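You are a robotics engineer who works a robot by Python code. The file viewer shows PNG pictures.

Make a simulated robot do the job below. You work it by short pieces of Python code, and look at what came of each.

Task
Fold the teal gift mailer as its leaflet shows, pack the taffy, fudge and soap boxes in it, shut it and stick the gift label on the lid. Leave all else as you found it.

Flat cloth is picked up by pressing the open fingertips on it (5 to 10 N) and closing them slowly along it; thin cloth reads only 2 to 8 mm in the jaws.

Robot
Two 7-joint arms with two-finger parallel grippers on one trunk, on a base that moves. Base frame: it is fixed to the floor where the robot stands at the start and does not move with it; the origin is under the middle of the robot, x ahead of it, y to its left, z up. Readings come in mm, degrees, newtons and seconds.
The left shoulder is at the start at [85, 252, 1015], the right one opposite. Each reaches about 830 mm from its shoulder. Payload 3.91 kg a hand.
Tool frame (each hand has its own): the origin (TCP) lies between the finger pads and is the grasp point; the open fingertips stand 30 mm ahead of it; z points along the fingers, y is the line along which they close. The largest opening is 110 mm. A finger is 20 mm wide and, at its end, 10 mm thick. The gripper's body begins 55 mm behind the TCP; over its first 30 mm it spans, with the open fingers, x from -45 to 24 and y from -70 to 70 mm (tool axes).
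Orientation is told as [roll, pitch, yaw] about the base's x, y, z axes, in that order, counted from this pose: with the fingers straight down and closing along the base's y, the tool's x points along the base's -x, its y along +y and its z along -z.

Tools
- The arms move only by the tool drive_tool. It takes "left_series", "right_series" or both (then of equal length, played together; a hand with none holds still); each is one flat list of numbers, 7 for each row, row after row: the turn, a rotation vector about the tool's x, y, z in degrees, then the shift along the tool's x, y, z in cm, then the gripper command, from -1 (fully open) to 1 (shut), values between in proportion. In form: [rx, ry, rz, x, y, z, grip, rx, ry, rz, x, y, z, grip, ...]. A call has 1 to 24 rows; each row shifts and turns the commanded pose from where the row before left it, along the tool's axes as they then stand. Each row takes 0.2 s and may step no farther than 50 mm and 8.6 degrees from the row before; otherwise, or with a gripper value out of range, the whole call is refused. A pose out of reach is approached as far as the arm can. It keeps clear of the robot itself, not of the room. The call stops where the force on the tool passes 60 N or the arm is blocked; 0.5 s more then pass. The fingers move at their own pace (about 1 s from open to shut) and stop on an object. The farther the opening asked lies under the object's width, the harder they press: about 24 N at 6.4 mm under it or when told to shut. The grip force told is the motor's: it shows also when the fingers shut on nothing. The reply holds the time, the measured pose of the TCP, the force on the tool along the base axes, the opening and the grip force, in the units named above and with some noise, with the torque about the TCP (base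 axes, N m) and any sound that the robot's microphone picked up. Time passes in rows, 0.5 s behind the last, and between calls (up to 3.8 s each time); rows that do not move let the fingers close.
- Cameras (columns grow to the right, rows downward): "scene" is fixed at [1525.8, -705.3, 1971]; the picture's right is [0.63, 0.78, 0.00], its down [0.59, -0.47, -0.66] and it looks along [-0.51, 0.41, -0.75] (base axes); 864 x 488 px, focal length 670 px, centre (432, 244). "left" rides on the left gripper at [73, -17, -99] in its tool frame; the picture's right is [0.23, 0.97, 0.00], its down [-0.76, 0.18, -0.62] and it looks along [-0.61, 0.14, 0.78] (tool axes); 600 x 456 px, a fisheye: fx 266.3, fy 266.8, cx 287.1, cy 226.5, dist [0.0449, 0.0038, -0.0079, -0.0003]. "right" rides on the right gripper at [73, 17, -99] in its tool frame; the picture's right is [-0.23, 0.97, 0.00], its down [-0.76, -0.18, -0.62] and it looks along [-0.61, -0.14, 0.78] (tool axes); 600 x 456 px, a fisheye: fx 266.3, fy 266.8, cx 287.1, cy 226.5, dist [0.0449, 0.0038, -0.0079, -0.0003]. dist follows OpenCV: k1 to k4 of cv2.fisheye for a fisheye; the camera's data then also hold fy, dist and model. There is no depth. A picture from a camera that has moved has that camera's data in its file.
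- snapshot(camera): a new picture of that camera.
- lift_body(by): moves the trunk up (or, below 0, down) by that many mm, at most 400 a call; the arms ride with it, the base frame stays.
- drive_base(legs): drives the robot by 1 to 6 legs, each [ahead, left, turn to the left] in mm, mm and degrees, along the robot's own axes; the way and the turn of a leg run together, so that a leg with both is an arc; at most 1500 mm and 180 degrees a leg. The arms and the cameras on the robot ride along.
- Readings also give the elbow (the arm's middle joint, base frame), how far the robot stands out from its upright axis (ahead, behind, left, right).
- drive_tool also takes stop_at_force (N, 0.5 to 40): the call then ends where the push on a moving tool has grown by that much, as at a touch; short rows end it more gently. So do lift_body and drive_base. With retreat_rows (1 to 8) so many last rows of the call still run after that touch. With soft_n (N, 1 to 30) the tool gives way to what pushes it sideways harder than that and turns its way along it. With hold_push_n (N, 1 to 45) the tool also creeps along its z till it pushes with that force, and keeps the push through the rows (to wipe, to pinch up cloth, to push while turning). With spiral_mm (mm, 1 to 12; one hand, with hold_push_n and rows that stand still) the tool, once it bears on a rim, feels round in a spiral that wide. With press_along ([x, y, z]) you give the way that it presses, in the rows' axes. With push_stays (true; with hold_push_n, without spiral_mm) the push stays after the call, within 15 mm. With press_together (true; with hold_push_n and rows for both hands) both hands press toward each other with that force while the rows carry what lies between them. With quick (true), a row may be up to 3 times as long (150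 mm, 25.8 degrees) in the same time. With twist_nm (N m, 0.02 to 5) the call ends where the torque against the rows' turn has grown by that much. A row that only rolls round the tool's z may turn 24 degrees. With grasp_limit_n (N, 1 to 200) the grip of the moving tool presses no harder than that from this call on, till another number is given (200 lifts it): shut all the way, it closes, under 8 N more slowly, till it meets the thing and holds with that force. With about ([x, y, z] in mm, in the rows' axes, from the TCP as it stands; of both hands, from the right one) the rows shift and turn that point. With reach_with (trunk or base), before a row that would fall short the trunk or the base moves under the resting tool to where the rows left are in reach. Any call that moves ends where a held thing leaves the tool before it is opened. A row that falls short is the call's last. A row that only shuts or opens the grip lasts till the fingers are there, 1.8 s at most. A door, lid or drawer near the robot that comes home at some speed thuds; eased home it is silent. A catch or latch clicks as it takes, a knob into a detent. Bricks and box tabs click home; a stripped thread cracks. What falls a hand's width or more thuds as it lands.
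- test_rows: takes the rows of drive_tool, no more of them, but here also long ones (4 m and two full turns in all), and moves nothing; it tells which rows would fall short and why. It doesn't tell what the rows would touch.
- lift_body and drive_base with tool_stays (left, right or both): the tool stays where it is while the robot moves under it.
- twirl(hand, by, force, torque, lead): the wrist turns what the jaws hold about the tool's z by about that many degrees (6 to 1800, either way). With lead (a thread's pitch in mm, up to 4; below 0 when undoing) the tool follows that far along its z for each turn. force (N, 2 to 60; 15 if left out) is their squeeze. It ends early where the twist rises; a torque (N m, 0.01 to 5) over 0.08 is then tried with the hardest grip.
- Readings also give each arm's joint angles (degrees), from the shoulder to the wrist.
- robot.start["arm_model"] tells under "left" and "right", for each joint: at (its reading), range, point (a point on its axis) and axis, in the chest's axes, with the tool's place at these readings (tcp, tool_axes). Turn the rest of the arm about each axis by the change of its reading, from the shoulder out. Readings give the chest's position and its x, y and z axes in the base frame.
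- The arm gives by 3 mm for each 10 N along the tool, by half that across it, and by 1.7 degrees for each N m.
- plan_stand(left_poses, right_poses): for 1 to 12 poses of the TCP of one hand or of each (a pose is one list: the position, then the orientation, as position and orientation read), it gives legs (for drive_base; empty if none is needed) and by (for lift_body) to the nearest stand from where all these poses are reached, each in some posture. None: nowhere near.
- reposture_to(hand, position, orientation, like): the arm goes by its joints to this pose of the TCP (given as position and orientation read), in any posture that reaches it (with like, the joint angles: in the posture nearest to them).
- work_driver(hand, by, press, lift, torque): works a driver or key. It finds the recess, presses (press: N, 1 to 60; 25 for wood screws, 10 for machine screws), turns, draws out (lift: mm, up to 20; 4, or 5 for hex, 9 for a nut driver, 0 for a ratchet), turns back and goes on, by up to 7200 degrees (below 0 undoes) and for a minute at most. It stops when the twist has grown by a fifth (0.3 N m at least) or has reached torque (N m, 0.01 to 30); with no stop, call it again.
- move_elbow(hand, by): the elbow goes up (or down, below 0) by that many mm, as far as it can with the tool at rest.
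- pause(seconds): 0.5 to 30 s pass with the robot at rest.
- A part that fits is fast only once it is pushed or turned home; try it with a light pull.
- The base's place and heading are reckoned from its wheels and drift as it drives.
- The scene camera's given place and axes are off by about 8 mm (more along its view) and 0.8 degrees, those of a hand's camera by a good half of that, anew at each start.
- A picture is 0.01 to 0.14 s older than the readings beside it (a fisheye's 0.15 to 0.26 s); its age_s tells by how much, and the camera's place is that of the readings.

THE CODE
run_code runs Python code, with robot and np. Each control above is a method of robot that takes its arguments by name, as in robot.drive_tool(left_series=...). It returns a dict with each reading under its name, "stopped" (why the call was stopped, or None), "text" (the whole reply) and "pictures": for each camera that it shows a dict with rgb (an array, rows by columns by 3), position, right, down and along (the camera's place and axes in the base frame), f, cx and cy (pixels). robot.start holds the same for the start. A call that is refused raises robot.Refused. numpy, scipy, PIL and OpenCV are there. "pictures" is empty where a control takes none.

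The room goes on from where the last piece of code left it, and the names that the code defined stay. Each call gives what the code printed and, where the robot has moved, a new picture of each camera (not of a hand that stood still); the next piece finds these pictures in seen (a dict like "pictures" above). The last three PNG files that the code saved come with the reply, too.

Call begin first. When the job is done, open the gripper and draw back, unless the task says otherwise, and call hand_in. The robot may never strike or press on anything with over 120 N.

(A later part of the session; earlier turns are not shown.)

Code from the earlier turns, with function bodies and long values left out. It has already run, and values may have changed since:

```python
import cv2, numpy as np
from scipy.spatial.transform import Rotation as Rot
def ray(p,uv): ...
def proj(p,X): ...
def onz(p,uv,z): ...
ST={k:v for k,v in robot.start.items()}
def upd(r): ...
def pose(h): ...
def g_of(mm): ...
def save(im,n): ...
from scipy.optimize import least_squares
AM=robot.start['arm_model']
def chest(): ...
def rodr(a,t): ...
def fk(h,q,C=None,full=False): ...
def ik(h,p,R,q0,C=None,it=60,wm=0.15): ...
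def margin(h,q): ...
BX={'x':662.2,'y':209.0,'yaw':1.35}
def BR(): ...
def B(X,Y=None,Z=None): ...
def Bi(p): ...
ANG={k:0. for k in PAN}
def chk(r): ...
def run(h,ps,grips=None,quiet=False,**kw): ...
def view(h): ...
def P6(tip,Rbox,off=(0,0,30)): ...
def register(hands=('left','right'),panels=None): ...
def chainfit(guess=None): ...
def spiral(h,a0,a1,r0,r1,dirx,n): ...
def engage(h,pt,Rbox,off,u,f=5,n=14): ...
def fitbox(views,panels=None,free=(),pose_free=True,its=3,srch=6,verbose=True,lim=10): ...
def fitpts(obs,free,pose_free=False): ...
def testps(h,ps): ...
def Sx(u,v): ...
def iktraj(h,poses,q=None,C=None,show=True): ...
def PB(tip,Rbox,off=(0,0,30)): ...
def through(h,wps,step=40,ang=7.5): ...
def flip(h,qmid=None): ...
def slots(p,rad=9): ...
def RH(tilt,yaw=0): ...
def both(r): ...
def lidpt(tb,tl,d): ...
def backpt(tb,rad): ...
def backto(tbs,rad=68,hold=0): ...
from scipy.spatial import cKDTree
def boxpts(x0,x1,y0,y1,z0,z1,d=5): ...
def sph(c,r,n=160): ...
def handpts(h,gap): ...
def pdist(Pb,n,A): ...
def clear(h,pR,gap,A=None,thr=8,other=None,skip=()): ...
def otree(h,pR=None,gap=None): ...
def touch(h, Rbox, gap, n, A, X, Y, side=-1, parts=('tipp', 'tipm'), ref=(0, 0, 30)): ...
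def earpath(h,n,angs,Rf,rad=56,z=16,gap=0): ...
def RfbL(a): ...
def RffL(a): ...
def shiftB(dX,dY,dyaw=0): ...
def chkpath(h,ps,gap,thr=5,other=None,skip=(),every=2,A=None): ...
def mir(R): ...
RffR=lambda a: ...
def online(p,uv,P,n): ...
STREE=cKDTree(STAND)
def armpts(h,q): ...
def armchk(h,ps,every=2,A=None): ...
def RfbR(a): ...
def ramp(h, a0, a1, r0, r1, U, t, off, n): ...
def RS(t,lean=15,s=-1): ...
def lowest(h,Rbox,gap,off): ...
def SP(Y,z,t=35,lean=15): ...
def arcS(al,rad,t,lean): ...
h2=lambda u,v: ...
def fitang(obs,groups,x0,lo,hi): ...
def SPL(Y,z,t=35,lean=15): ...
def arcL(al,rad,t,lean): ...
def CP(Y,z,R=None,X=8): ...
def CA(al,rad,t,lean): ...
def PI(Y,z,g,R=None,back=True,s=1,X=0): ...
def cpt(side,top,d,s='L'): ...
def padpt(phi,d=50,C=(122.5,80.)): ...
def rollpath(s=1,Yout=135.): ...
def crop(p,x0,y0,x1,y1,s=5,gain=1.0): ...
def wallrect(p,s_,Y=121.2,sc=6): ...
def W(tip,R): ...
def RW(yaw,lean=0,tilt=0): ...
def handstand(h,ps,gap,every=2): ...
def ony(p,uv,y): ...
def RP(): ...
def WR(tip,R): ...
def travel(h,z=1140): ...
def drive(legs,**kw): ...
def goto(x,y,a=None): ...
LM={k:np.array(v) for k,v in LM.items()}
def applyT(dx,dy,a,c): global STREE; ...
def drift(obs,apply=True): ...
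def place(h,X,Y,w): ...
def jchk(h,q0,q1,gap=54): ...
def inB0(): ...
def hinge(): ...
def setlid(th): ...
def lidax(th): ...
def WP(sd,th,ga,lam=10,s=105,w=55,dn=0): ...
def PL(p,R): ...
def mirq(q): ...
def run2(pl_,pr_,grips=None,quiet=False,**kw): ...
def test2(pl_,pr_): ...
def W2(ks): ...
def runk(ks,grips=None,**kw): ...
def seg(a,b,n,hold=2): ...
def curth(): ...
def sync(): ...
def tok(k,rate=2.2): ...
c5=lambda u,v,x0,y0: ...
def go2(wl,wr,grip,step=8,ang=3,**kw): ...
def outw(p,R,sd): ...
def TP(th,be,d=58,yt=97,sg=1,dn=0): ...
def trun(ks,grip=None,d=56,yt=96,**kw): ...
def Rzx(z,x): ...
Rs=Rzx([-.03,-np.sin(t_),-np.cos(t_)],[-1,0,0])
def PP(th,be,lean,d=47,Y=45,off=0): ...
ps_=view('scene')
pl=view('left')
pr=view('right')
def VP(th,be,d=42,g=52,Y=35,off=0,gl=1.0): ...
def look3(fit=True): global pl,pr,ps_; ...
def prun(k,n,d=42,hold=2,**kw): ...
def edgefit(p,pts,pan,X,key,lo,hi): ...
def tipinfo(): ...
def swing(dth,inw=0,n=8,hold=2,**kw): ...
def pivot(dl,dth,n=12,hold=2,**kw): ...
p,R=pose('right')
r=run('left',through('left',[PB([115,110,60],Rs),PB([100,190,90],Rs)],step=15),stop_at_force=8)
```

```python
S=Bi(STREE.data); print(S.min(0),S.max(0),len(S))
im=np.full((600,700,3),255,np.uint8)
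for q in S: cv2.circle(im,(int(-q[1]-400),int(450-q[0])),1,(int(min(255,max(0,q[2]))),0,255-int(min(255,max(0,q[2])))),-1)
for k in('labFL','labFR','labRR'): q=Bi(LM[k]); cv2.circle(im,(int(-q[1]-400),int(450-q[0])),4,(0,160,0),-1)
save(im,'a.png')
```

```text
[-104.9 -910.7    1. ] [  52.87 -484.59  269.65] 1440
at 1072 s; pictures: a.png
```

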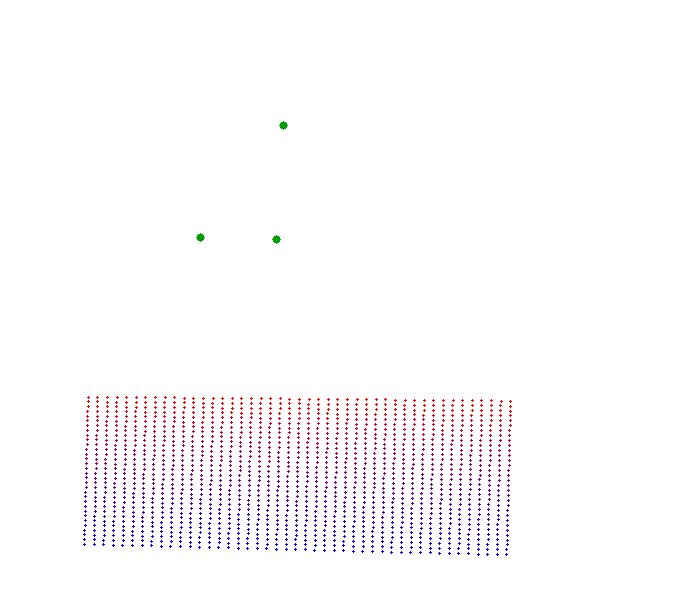

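```python
gL=onz(ps_,(356,337),802); gR=onz(ps_,(255,417),802); print(Bi(gL).round(),Bi(gR).round())
nrm=np.cross(LM['sBR']-LM['sBL'],LM['sTL']-LM['sBL']); nrm/=np.linalg.norm(nrm)
def onpanel(uv): o,d=ray(ps_,uv); return o+d*((LM['sBL']-o)@nrm)/(d@nrm)
tL=onpanel((327,262)); tR=onpanel((213,341)); print(Bi(tL).round(),Bi(tR).round())
ex=(LM['sBR']-LM['sBL']); ex/=np.linalg.norm(ex); add=[]
for g_,t_ in((gL,tL),(gR,tR)):
    b_=LM['sBL']+ex*((g_-LM['sBL'])@ex)
    add+=[g_*u+t_*v+b_*(1-u-v) for u in np.linspace(0,1,20) for v in np.linspace(0,1,25) if u+v<=1.0001]
    add+=[g_*u+t_*(1-u) for u in np.linspace(0,1,40)]
add+=[LM['pRL']*u+LM['pRR']*(1-u) for u in np.linspace(0,1,50)]+[LM['pRL']*u+LM['sBL']*(1-u) for u in np.linspace(0,1,25)]
if len(STREE.data)==1440: STREE=cKDTree(np.vstack([STREE.data,add]))
def HR(phi,tau=0,roll=0,cam=1):
    f,t=np.radians([phi,tau]); z=np.array([np.cos(f)*np.cos(t),-np.sin(f)*np.cos(t),-np.sin(t)])
    R=Rzx(z,cam*np.array([np.sin(f),np.cos(f),0])); return R@rodr([0,0,1],np.radians(roll))
cp,cR=chest(); o,Q=RP()
def chestC(X,Y,hd,dz=0):
    P=B([X,Y,-800]); Qn=rodr([0,0,1],np.radians(BX['yaw']+hd)); return P+Qn@Q.T@(cp-o)+[0,0,dz],Qn@Q.T@cR
for st in((-400,-300,-25),(-400,-250,-30),(-400,-380,-20),(-420,-200,-35)):
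    C=chestC(*st,dz=-40); print(st)
    for nm,pR in(('pick50',PB([235,-625,75],HR(50,5))),('pick88',PB([226,-630,75],HR(88,5))),('place50',PB([-36,-8,110],HR(50,15))),('place88',PB([-42,-8,150],HR(88,15)))):
        best=None
        for q0 in([74,19,-34,58,101,-77,-80],[100,40,-70,80,120,-60,-60],[90,50,-70,90,-10,50,0]):
            q,e,a=ik('left',*pR,q0,C); el=fk('left',q,C,True)[2]
            print('  ',nm,q.round(),round(e),round(a),'el',Bi(el[3]).round(),'mg',round(margin('left',q)),end=';\n')
        print('     stand',handstand('left',[pR],30))
```

```text
[  80. -571.    2.] [  72. -826.    2.]
[ -14. -547.  149.] [  -7. -818.  172.]
(-400, -300, -25)
   pick50 [ 63.   5. -41.  81. -13. -26. -52.] 0 0 el [ -40. -185.   37.] mg 28;
   pick50 [ 76.  14. -63.  81. -23. -32. -18.] 0 0 el [  19. -158.   86.] mg 37;
   pick50 [ 80.  16. -70.  81. -25. -34. -10.] 0 0 el [  32. -155.  104.] mg 39;
     stand 36
   pick88 [  71.    3.  -25.   59.   93.  -46. -162.] 0 0 el [  -8. -202.   72.] mg 10;
   pick88 [  71.    4.  -26.   59.   94.  -45. -162.] 0 0 el [  -6. -200.   73.] mg 10;
   pick88 [ 88.  19. -72.  59. -23.  25.  -6.] 0 0 el [  59. -152.  146.] mg 42;
     stand 101
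   place50 [ -11.   -0.   81.  137.  116.  -87. -147.] 0 0 el [-408.   10.   30.] mg 7;
   place50 [  44.  130. -109.  137.   55.   68.  -96.] 0 0 el [-181.  174.  475.] mg 7;
   place50 [  47.  131. -110.  137.   54.   67.  -95.] 0 0 el [-190.  176.  474.] mg 7;
     stand 467
   place88 [  -9.   27.   74.  121.  134. -107. -150.] 0 0 el [-307.  124.   57.] mg 8;
   place88 [ 148.  147. -108.  121.  142.  -91. -167.] 1 0 el [-350.  178.  149.] mg 0;
   place88 [ 65. 132. -94. 121.  10.  74. -53.] 0 0 el [-237.  193.  452.] mg 15;
     stand 474
(-400, -250, -30)
   pick50 [ 65.   4. -41.  77. -20. -27. -45.] 0 0 el [ -25. -177.   46.] mg 27;
   pick50 [ 78.  14. -65.  77. -26. -34. -13.] 0 0 el [  35. -154.   97.] mg 37;
   pick50 [ 80.  14. -68.  77. -27. -35.  -9.] 0 0 el [  42. -153.  106.] mg 37;
     stand 36
   pick88 [  72.    3.  -24.   56.   92.  -42. -162.] 0 0 el [   5. -189.   79.] mg 10;
   pick88 [  73.    4.  -25.   56.   93.  -41. -162.] 0 0 el [   6. -187.   80.] mg 10;
   pick88 [ 89.  18. -71.  56. -23.  22.  -7.] 0 0 el [  69. -146.  148.] mg 41;
     stand 101
   place50 [ -14.   -9.   82.  143.  115.  -83. -149.] 0 0 el [-421.   21.   42.] mg 1;
   place50 [  51.  131. -119.  143.   56.   64. -103.] 0 0 el [-167.  212.  470.] mg 1;
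   place50 [  41.  128. -114.  143.   60.   71. -108.] 0 0 el [-129.  204.  469.] mg 1;
     stand 467
   place88 [ -10.   19.   77.  129.  133. -103. -148.] 0 0 el [-307.  143.   49.] mg 12;
   place88 [ 136.  147. -107.  129.  146.  -81. -172.] 16 5 el [-331.  235.  201.] mg 0;
   place88 [ 59. 136. -97. 129.  16.  69. -62.] 0 0 el [-198.  212.  477.] mg 11;
     stand 474
(-400, -380, -20)
   pick50 [ 59.  10. -40.  90.  -0. -26. -63.] 0 0 el [ -59. -199.   25.] mg 33;
   pick50 [ 71.  20. -60.  90. -17. -28. -27.] 0 0 el [  -4. -165.   73.] mg 43;
   pick50 [ 78.  23. -70.  90. -23. -31. -12.] 0 0 el [  18. -158.  101.] mg 46;
     stand 36
   pick88 [  67.    6.  -23.   67.   93.  -52. -160.] 0 0 el [ -27. -227.   57.] mg 12;
   pick88 [  67.    7.  -24.   67.   94.  -51. -160.] 0 0 el [ -24. -224.   58.] mg 12;
   pick88 [ 87.  24. -73.  67. -24.  28.  -6.] 0 0 el [  44. -161.  145.] mg 47;
     stand 101
   place50 [  -8.   12.   81.  124.  117.  -92. -149.] 0 0 el [-390.  -15.   29.] mg 20;
   place50 [ 133.  147. -112.  124.  144.  -60. -172.] 49 10 el [-420.  110.  211.] mg 0;
   place50 [  54.  130. -107.  123.   45.   67.  -78.] 0 0 el [-251.  120.  463.] mg 17;
     stand 467
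   place88 [  -7.   36.   72.  106.  135. -113. -156.] 0 0 el [-304.   84.   81.] mg 2;
   place88 [ 153.  138. -109.  106.  143. -101. -170.] 0 0 el [-342.  122.  152.] mg 2;
   place88 [ 68. 126. -91. 106.   6.  84. -47.] 0 0 el [-261.  140.  422.] mg 21;
     stand 474
(-420, -200, -35)
   pick50 [ 69.   2. -38.  67. -25. -24. -40.] 0 0 el [ -30. -176.   64.] mg 25;
   pick50 [ 81.  12. -63.  67. -29. -32.  -9.] 0 0 el [  25. -157.  110.] mg 35;
   pick50 [ 82.  12. -66.  67. -29. -33.  -7.] 0 0 el [  29. -156.  115.] mg 35;
     stand 36
   pick88 [  78.    1.  -17.   44.   92.  -43. -170.] 0 0 el [  -1. -194.  105.] mg 2;
   pick88 [  78.    1.  -18.   44.   94.  -42. -170.] 0 0 el [   0. -193.  106.] mg 2;
   pick88 [ 90.  15. -68.  44. -21.  26. -10.] 0 0 el [  53. -158.  156.] mg 38;
     stand 101
   place50 [ -19.  -14.   78.  144.  112.  -75. -149.] 29 5 el [-446.   57.   60.] mg 0;
   place50 [  64.  135. -126.  144.   59.   54. -106.] 34 5 el [-199.  257.  458.] mg 0;
   place50 [  42.  126. -116.  144.   66.   70. -115.] 30 5 el [-108.  233.  460.] mg 0;
     stand 467
   place88 [ -10.   16.   78.  134.  130.  -99. -145.] 0 0 el [-307.  169.   41.] mg 10;
   place88 [ 132.  147. -108.  134.  146.  -72. -172.] 21 7 el [-314.  280.  219.] mg 0;
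   place88 [ 58. 137. -98. 134.  22.  64. -66.] 0 0 el [-180.  238.  485.] mg 10;
     stand 474
at 1072 s; pictures: none, as the robot has not moved
```

```python
p,R=pose('right')
psR=through('right',[(p+[0,0,110],R),WR([470,-150,1150],RW(30,35)),WR([450,-260,1200],RW(0,48))],step=35,ang=7)
print(testps('right',psR)[:300],armchk('right',psR),handstand('right',psR,52))
p,R=pose('left')
psL=through('left',[(p+BR()@[0,30,120.],R),WR([500,280,1130],RW(-10,35)),WR([450,260,1200],RW(0,48))],step=35,ang=7)
print(testps('left',psL)[:300],armchk('left',psL))
```

```text
every row is in reach {'stand': 236, 'table': 309, 'box': 250, 'margin': 10} 271
every row is in reach {'stand': 791, 'table': 111, 'box': 241, 'margin': 10}
at 1072 s; pictures: scene
```

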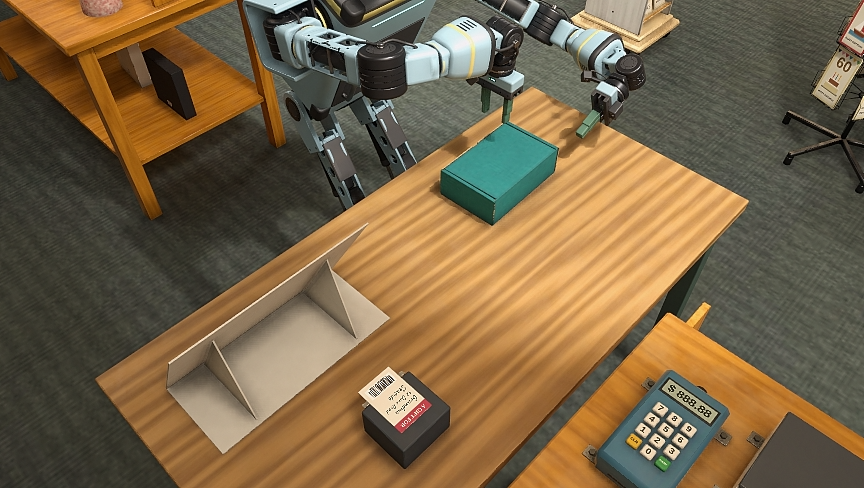

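```python
r=run('right',psR,g_of(52)); r=run('left',psL,g_of(40))
print(ST['left_joint angles'],ST['right_joint angles'],ST['left_elbow'],ST['right_elbow'],ST['stands out'])
P=B([-470,-440,0]); print(P, BX)
r=goto(P[0],P[1],BX['yaw']-14)
```

```text
t=1076.7 | R tipB=[ -78.93 -257.98  400.82] o=[  0.6  -48.5   -3.13] F=[0.9, 0.0, -0.7] M=[0.02, -0.01, 0.0] gap=51.9 gf=0.0
t=1080.8 | L tipB=[-55.02 261.27 400.67] o=[ -0.1  -48.1   -2.03] F=[1.2, -0.4, -0.4] M=[0.0, 0.03, -0.02] gap=40.1 gf=0.0
[127.6, 59.0, -52.6, 134.0, 79.4, -105.6, 67.6] [150.8, 63.6, -79.0, 134.4, 84.1, -92.9, 70.3] [273.5, 693.0, 1193.3] [387.4, -360.9, 1237.9] [457.0, 291.0, 598.0, 603.0]
[ 235.68 -302.16  800.  ] {'x': 612.8416271239619, 'y': 219.61686635449615, 'yaw': 11.027238521202406}
base [236.5, -300.9, -3.0] stopped None [] [279.6, -303.1, 1145.0]
at 1086 s; pictures: scene, right, left
```

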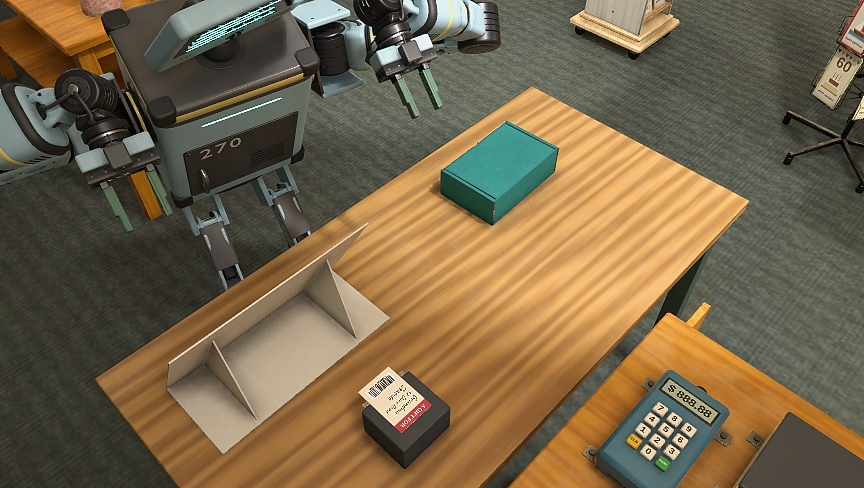

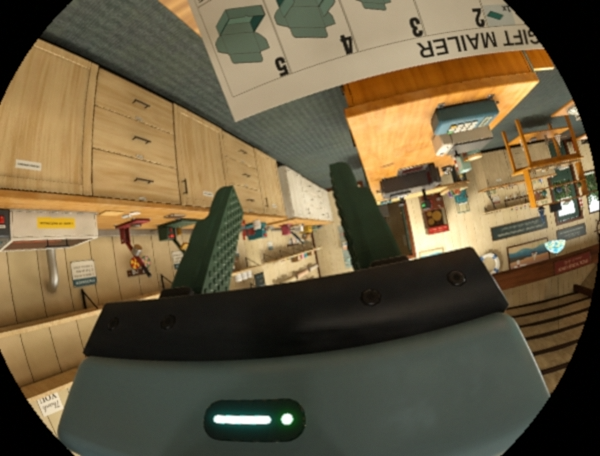

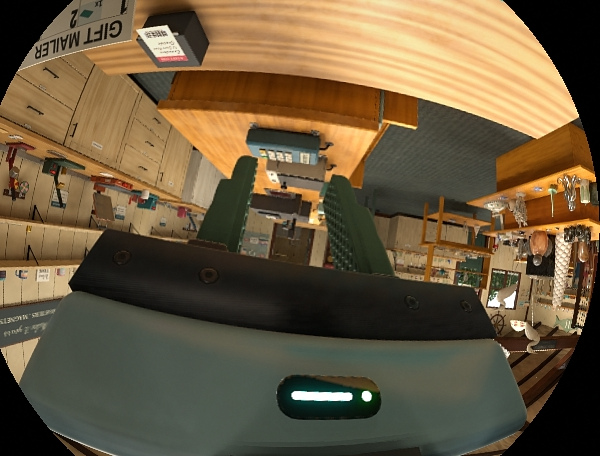

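```python
pl=view('left'); pr=view('right')
def marks(p,keys,s=2,box=None):
    x0,y0,x1,y1=box or (0,0,600,456); im=crop(p,x0,y0,x1,y1,s)
    for k in keys:
        uv=(proj(p,LM[k])[0]+.5-[x0,y0])*s-.5
        if np.all(np.abs(uv)<5000): cv2.circle(im,tuple(np.round(uv).astype(int).tolist()),4,(0,255,0),1); cv2.putText(im,k,tuple((np.round(uv)+5).astype(int).tolist()),0,.4,(0,255,0))
    return im
save(marks(pl,LM,5,(100,0,260,120)),'a.png'); save(marks(pr,LM,4,(160,0,360,160)),'b.png')
def ike(h,p,R,q0,C,ez,it=60):
    rg=np.array(AM[h]['range']); q=np.array(q0,float)
    def f(q):
        pp,RR,pts,_=fk(h,q,C,True)
        return np.r_[pp-p,200*Rot.from_matrix(R@RR.T).as_rotvec(),(pts[3][2]-ez)*.05]
    s=least_squares(f,np.clip(q,rg[:,0]+1,rg[:,1]-1),bounds=(rg[:,0],rg[:,1]),max_nfev=40); return s.x,np.abs(s.fun[:6]).max()
def armclear(h,q,C):
    p,R,pts,_=fk(h,q,C,True); sh,el,wr=pts[1],pts[3],pts[5]
    P=[(el+(wr-el)*t,np.interp(t,[0,.15,.4,.75,1],[70,55,62,65,60])) for t in np.linspace(0,1,9)]+[(sh+(el-sh)*t,50) for t in(.4,.7)]
    r_=np.array([r for _,r in P]); P=np.array([x for x,_ in P]); Pb=Bi(P)
    db=np.linalg.norm(np.maximum(np.abs(Pb-[0,0,42])-[84,132,42],0),axis=1)
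    return dict(stand=round((STREE.query(P)[0]-r_).min()),table=round((Pb[:,2]-r_).min()),box=round((db-r_).min()),mg=round(margin(h,q)),el=Bi(el).round().tolist())
cp,cR=chest(); o,Q=RP()
for st in((-400,-440,-14),(-400,-520,-14),(-400,-520,0)):
    C=chestC(*st); print(st)
    for nm,pR in(('pick50',PB([235,-625,75],HR(50,8))),('pick70',PB([230,-625,75],HR(70,8))),('pick88',PB([226,-630,75],HR(88,8)))):
        for ez in(980,1060):
            q,e=ike('left',*pR,[80,16,-70,81,-25,-34,-10] if nm=='pick50' else [88,19,-72,59,-23,25,-6],C,ez); print('  ',nm,q.round(),round(e),armclear('left',q,C))
```

```text
(-400, -440, -14)
   pick50 [ 87.  24. -88.  87. -31. -29.   9.] 0 {'stand': 48, 'table': 46, 'box': 33, 'mg': 47, 'el': [13.0, -170.0, 180.0]}
   pick50 [ 105.   21. -115.   87.  -36.  -40.   37.] 0 {'stand': 48, 'table': 46, 'box': 117, 'mg': 32, 'el': [46.0, -195.0, 260.0]}
   pick70 [ 86.  27. -82.  78.  20.   5. -46.] 0 {'stand': 77, 'table': 46, 'box': 29, 'mg': 50, 'el': [12.0, -158.0, 180.0]}
   pick70 [ 105.   24. -113.   78.   89.   22.  -94.] 0 {'stand': 77, 'table': 46, 'box': 112, 'mg': 34, 'el': [44.0, -177.0, 260.0]}
   pick88 [ 87.  21. -76.  60. -23.  35.  -9.] 0 {'stand': 116, 'table': 46, 'box': 43, 'mg': 44, 'el': [16.0, -192.0, 180.0]}
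   pick88 [ 106.   19. -116.   60.   36.   37.  -42.] 0 {'stand': 116, 'table': 46, 'box': 122, 'mg': 31, 'el': [46.0, -208.0, 260.0]}
(-400, -520, -14)
   pick50 [ 83.  37. -84.  97. -34. -25.  10.] 0 {'stand': 48, 'table': 46, 'box': 36, 'mg': 47, 'el': [-7.0, -176.0, 180.0]}
   pick50 [ 104.   34. -114.   97.  -43.  -37.   38.] 0 {'stand': 48, 'table': 46, 'box': 118, 'mg': 33, 'el': [33.0, -198.0, 260.0]}
   pick70 [ 82.  38. -77.  86.  -4.   9. -24.] 0 {'stand': 77, 'table': 46, 'box': 33, 'mg': 58, 'el': [-9.0, -170.0, 180.0]}
   pick70 [ 103.   37. -111.   86.   74.   21.  -85.] 0 {'stand': 77, 'table': 46, 'box': 114, 'mg': 36, 'el': [29.0, -185.0, 260.0]}
   pick88 [ 83.  32. -73.  69. -24.  38.  -9.] 0 {'stand': 116, 'table': 46, 'box': 50, 'mg': 55, 'el': [3.0, -204.0, 180.0]}
   pick88 [ 104.   31. -112.   69.   27.   39.  -39.] 0 {'stand': 116, 'table': 46, 'box': 125, 'mg': 35, 'el': [37.0, -216.0, 260.0]}
(-400, -520, 0)
   pick50 [ 88.  18. -89.  81. -37. -16.  14.] 0 {'stand': 48, 'table': 46, 'box': 46, 'mg': 41, 'el': [-52.0, -197.0, 180.0]}
   pick50 [ 106.   14. -116.   81.  -50.  -30.   49.] 0 {'stand': 47, 'table': 46, 'box': 125, 'mg': 31, 'el': [-17.0, -216.0, 260.0]}
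   pick70 [ 88.  17. -83.  67. -16.  18. -13.] 0 {'stand': 77, 'table': 46, 'box': 49, 'mg': 40, 'el': [-50.0, -203.0, 180.0]}
   pick70 [ 106.   14. -116.   67.   58.   26.  -62.] 0 {'stand': 77, 'table': 46, 'box': 125, 'mg': 31, 'el': [-17.0, -216.0, 260.0]}
   pick88 [ 87.   5. -69.  42. -34.  53.  -8.] 0 {'stand': 109, 'table': 46, 'box': 95, 'mg': 28, 'el': [-43.0, -266.0, 180.0]}
   pick88 [ 107.    2. -128.   42.   39.   54.  -35.] 0 {'stand': 102, 'table': 46, 'box': 159, 'mg': 19, 'el': [-13.0, -279.0, 260.0]}
at 1086 s; pictures: a.png, b.png
```

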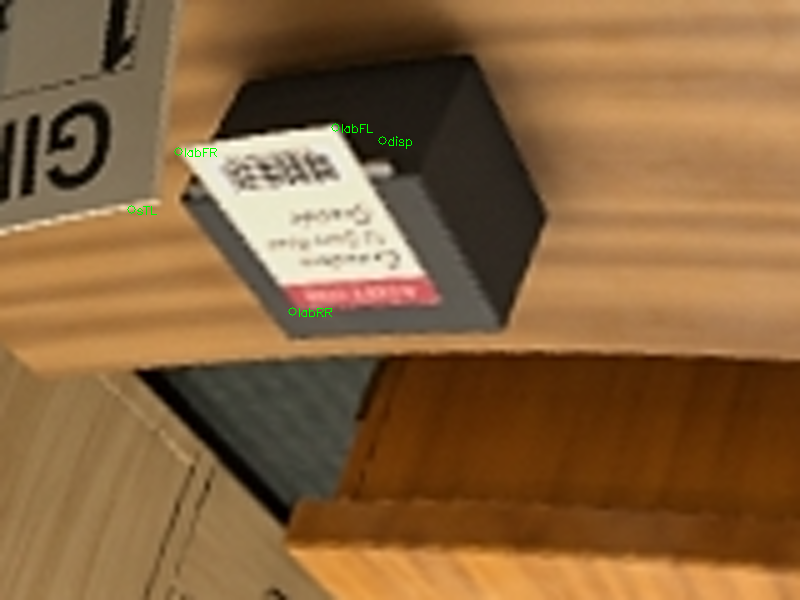

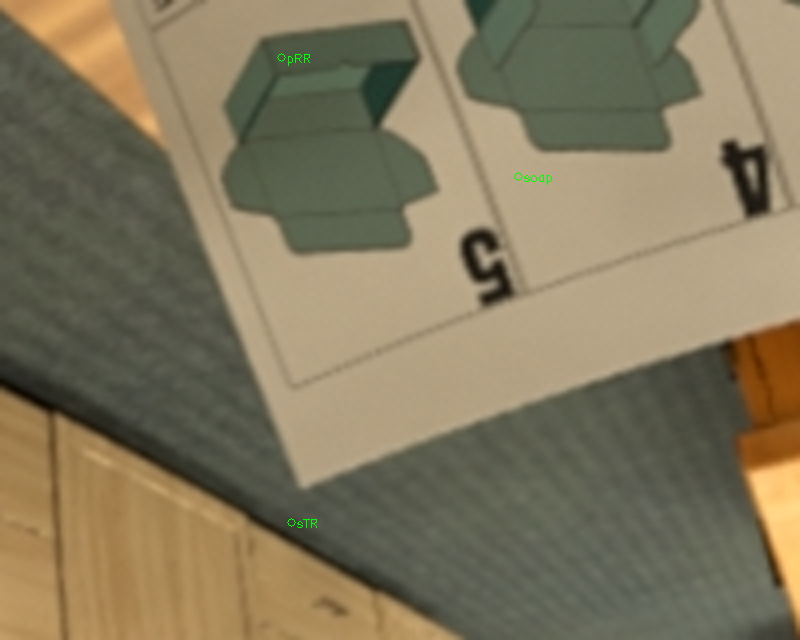

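```python
def px(u,v,s,x0,y0): return ((u+.5)/s-.5+x0,(v+.5)/s-.5+y0)
P=B([-402,-465,0]); r=goto(P[0],P[1])
pl=view('left'); pr=view('right')
save(marks(pl,LM,5,(80,0,260,140)),'a.png'); save(marks(pr,LM,4,(160,0,360,200)),'b.png')
wps=[PB([130,-330,300],HR(30,35)),PB([170,-480,170],HR(48,12)),PB([195,-560,110],HR(50,8))]
psL=through('left',wps,step=30,ang=6)
print(len(psL),testps('left',psL)[:300],armchk('left',psL),handstand('left',psL,40,1)); qs=iktraj('left',psL[::3]+psL[-1:])
```

```text
base [302.7, -315.4, -3.3] stopped None [] [350.4, -316.9, 1146.2]
28 every row is in reach {'stand': 52, 'table': 67, 'box': -13, 'margin': 2} 51
l [ 100. -321.  394.] [135.  62. -63. 135.  80. -99.  63.] err 0 0 elbow [ 562.  207. 1205.] wrist [ 607.  -68. 1339.]
l [ 106. -323.  377.] [132.  65. -65. 138.  75. -94.  45.] err 0 0 elbow [ 551.  217. 1193.] wrist [ 607.  -62. 1315.]
l [ 112. -324.  360.] [128.  68. -65. 140.  71. -88.  27.] err 0 0 elbow [ 540.  225. 1178.] wrist [ 610.  -54. 1291.]
l [ 118. -326.  342.] [123.  71. -64. 142.  68. -83.   9.] err 0 0 elbow [ 528.  233. 1164.] wrist [ 614.  -44. 1269.]
l [ 123. -328.  324.] [118.  74. -63. 142.  65. -76. -10.] err 0 0 elbow [ 516.  240. 1152.] wrist [ 621.  -34. 1249.]
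l [ 128. -329.  306.] [113.  76. -63. 141.  64. -71. -30.] err 0 0 elbow [ 505.  244. 1144.] wrist [ 630.  -24. 1232.]
l [ 142. -373.  263.] [102.  73. -67. 141.  46. -58. -32.] err 0 0 elbow [ 520.  237. 1117.] wrist [ 648.  -39. 1167.]
l [ 159. -437.  207.] [ 87.  64. -70. 135.  18. -45. -26.] err 0 0 elbow [ 550.  213. 1062.] wrist [ 676.  -69. 1077.]
l [ 176. -500.  155.] [ 76.  52. -68. 123.  -3. -34. -22.] err 0 0 elbow [572. 170. 997.] wrist [ 710. -106.  997.]
l [ 195. -560.  110.] [ 70.  39. -66. 109. -13. -28. -21.] err 0 0 elbow [589. 112. 944.] wrist [ 742. -156.  941.]
l [ 195. -560.  110.] [ 69.  39. -66. 109. -13. -28. -22.] err 0 0 elbow [587. 111. 943.] wrist [ 742. -156.  941.]
at 1088 s; pictures: scene, right, left, a.png, b.png
```

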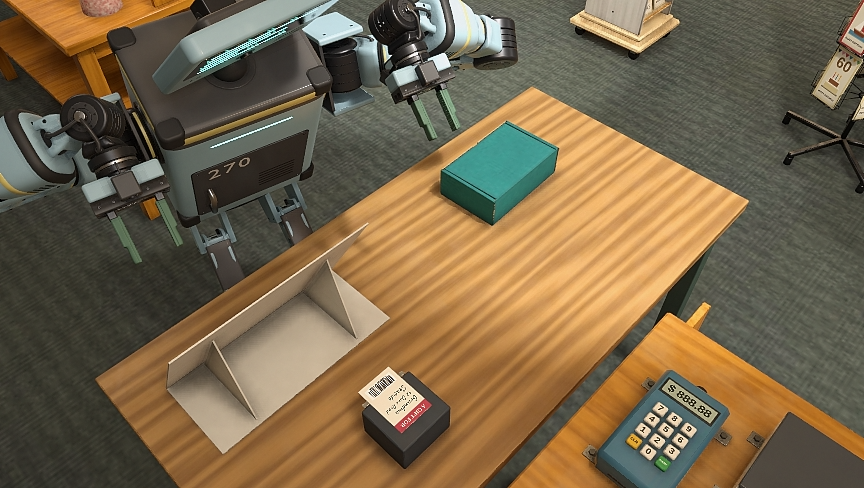

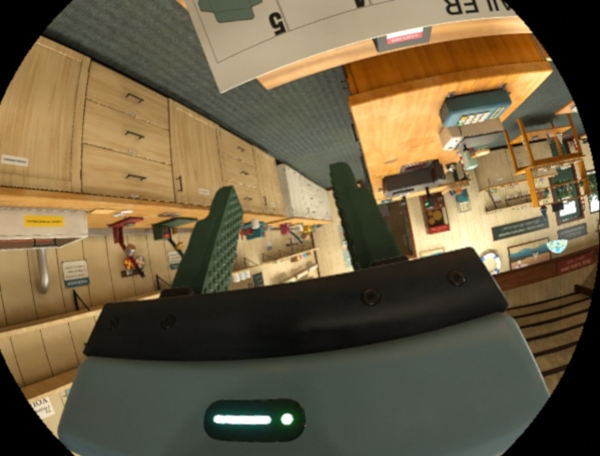

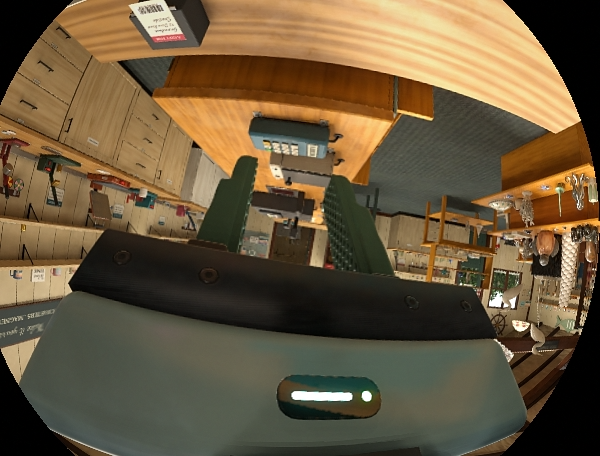

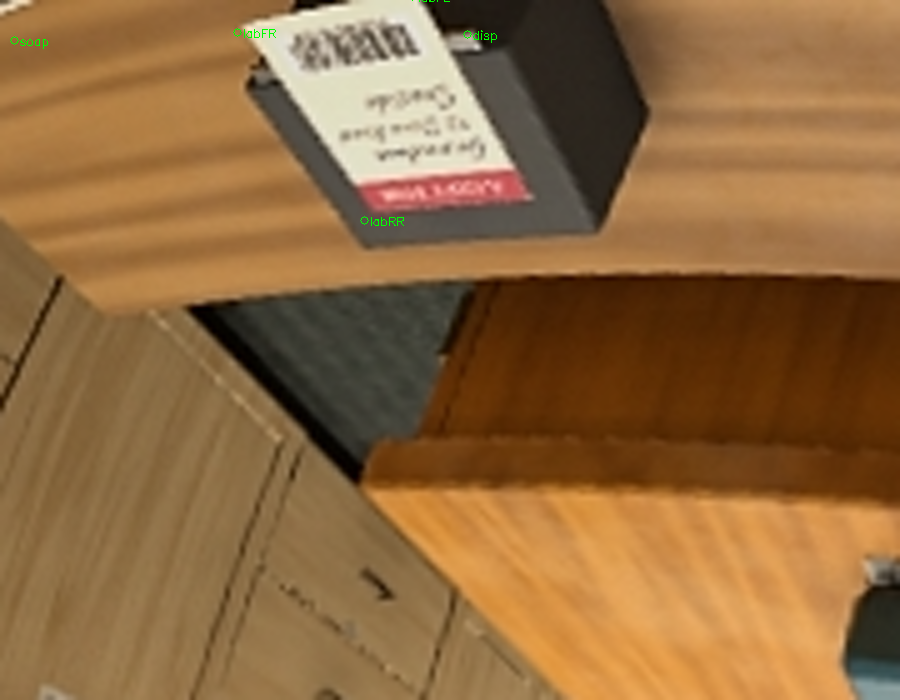

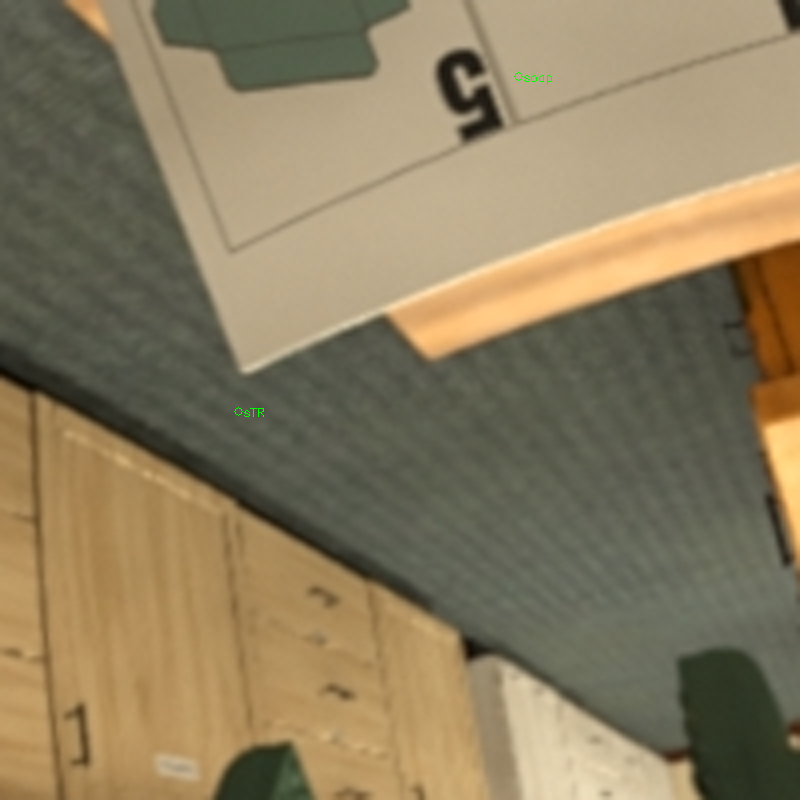

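```python
drift([('labFR',pl,px(243,25,5,80,0)),('labRR',pl,px(369,211,5,80,0)),('sTR',pr,px(245,373,4,160,0))])
wps=[PB([135,-330,300],HR(30,35)),PB([165,-440,210],HR(45,18))]
psL=through('left',wps,step=30,ang=6)
print(testps('left',psL)[:300],armchk('left',psL),handstand('left',psL,40,1))
r=run('left',psL,g_of(40)); print(ST['left_joint angles'],Bi(ST['left_elbow']),armclear('left',ST['left_joint angles'],chest()))
```

```text
drift [-8.4  5.2 -2. ] about [ 949. -486.    0.] res [[0.2, -0.9], [-1.3, 0.3], [0.5, 0.4]]
every row is in reach {'stand': 140, 'table': 188, 'box': 107, 'margin': 4} 76
t=1092.7 | L tipB=[ 162.87 -439.11  208.28] o=[  72.3     0.1  -135.28] F=[0.5, -0.4, -0.1] M=[0.0, -0.01, -0.01] gap=40.1 gf=0.0
[87.7, 66.7, -69.9, 132.1, 22.6, -35.8, -31.4] [-91.11   1.54 268.6 ] {'stand': 141, 'table': 200, 'box': 116, 'mg': 12, 'el': [-91.0, -2.0, 270.0]}
at 1093 s; pictures: scene, left
```

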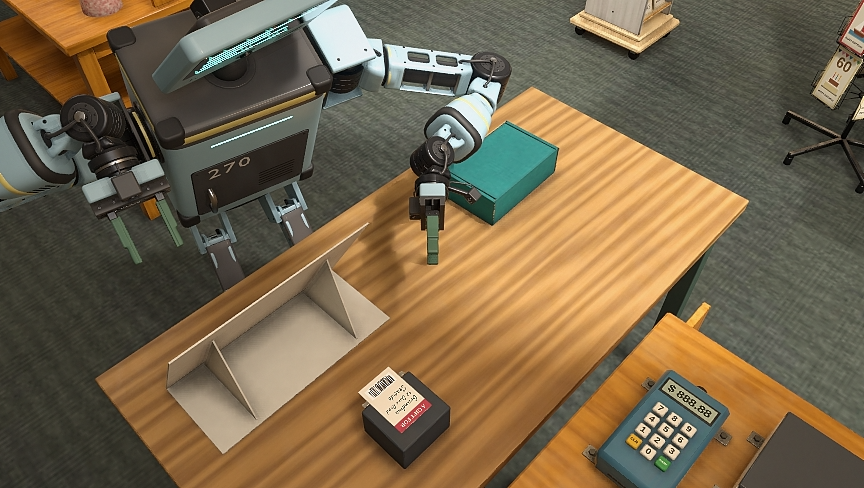

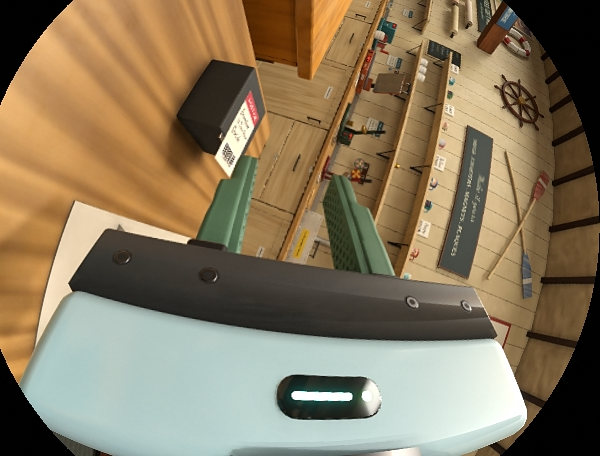

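```python
v1=view('left')
r=upd(robot.move_elbow(hand='left',by=130)); print(ST['left_joint angles'],armclear('left',ST['left_joint angles'],chest()))
psL=through('left',[PB([190,-530,140],HR(50,12))],step=25,ang=6)
print(testps('left',psL)[:300],armchk('left',psL),handstand('left',psL,40,1))
r=run('left',psL,g_of(60)); print(ST['left_joint angles'],armclear('left',ST['left_joint angles'],chest()))
v2=view('left')
save(marks(v1,['labFL','labFR','labRR'],7,(160,45,280,190)),'a.png'); save(marks(v2,['labFL','labFR','labRR'],5,(120,20,320,230)),'b.png')
```

```text
[144.6, 61.0, -134.3, 132.3, -6.8, -32.1, 15.4] {'stand': 139, 'table': 218, 'box': 178, 'mg': 12, 'el': [-68.0, -22.0, 401.0]}
every row is in reach {'stand': 68, 'table': 126, 'box': 83, 'margin': 15} 60
t=1096.5 | L tipB=[ 188.56 -528.58  140.51] o=[  77.9     0.2  -139.58] F=[0.3, -0.2, -0.5] M=[-0.01, -0.01, 0.01] gap=59.8 gf=0.2
[118.2, 46.2, -119.3, 116.8, -27.8, -36.3, 26.8] {'stand': 65, 'table': 128, 'box': 137, 'mg': 27, 'el': [-2.0, -96.0, 327.0]}
at 1097 s; pictures: scene, left, a.png, b.png
```

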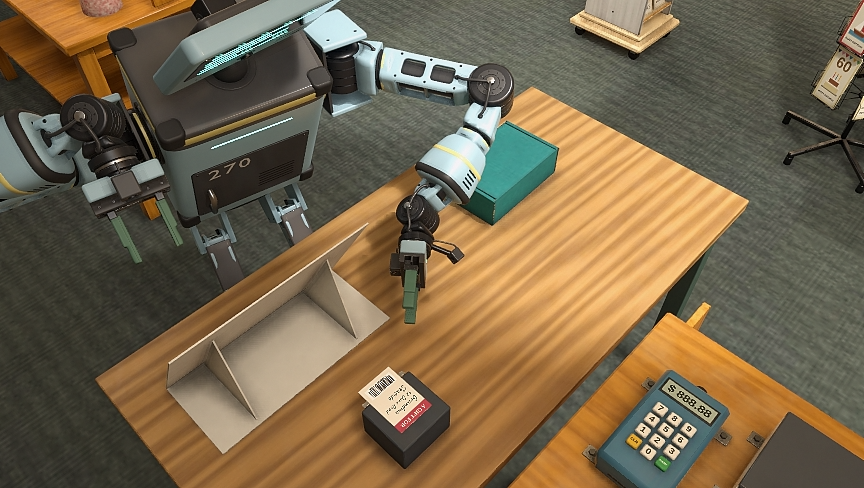

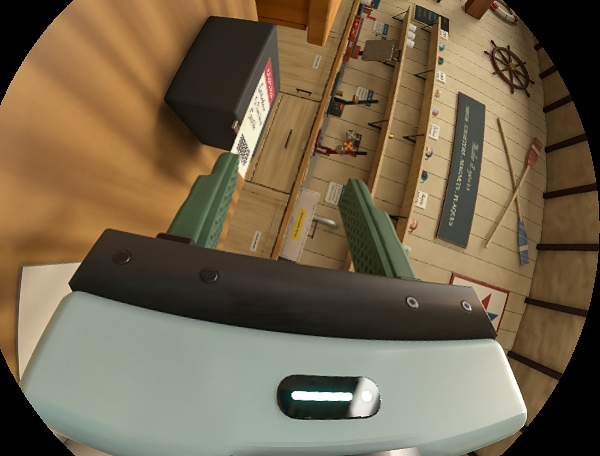

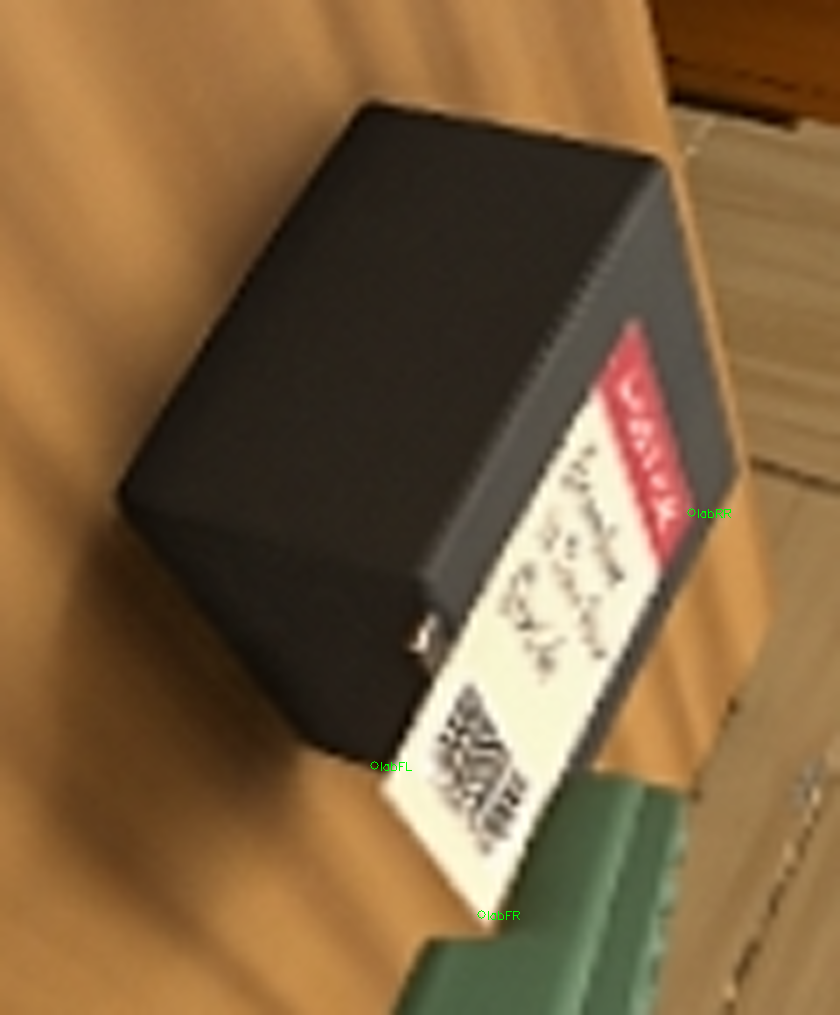

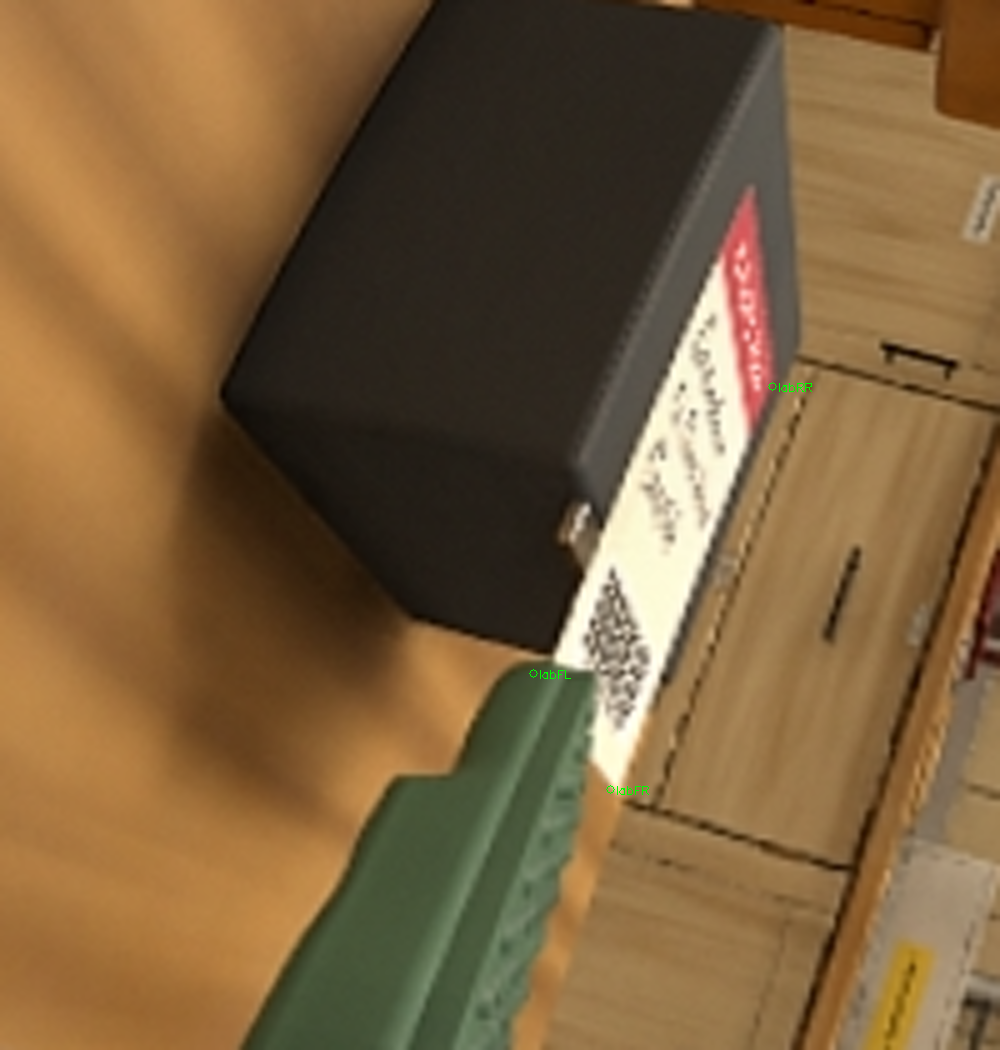

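```python
psL=through('left',[PB([190,-555,85],HR(50,8))],step=20,ang=6)
print(testps('left',psL)[:300],armchk('left',psL),handstand('left',psL,60,1))
r=run('left',psL,g_of(60)); print(ST['left_joint angles'],armclear('left',ST['left_joint angles'],chest()))
v3=view('left'); vs=view('scene')
save(marks(v3,['labFL','labFR','labRR'],5,(170,0,370,240)),'a.png'); save(marks(vs,['labFL','labFR','labRR'],8,(340,350,470,480)),'b.png')
```

```text
every row is in reach {'stand': 61, 'table': 56, 'box': 42, 'margin': 29} 37
t=1097.8 | L tipB=[ 190.1  -555.74   85.02] o=[  81.8     0.   -140.18] F=[-0.7, 0.0, 0.3] M=[0.0, -0.01, 0.03] gap=59.8 gf=0.0
[103.8, 40.6, -114.0, 107.2, -43.5, -38.7, 33.9] {'stand': 61, 'table': 57, 'box': 94, 'mg': 33, 'el': [4.0, -122.0, 266.0]}
at 1098 s; pictures: scene, left, a.png, b.png
```

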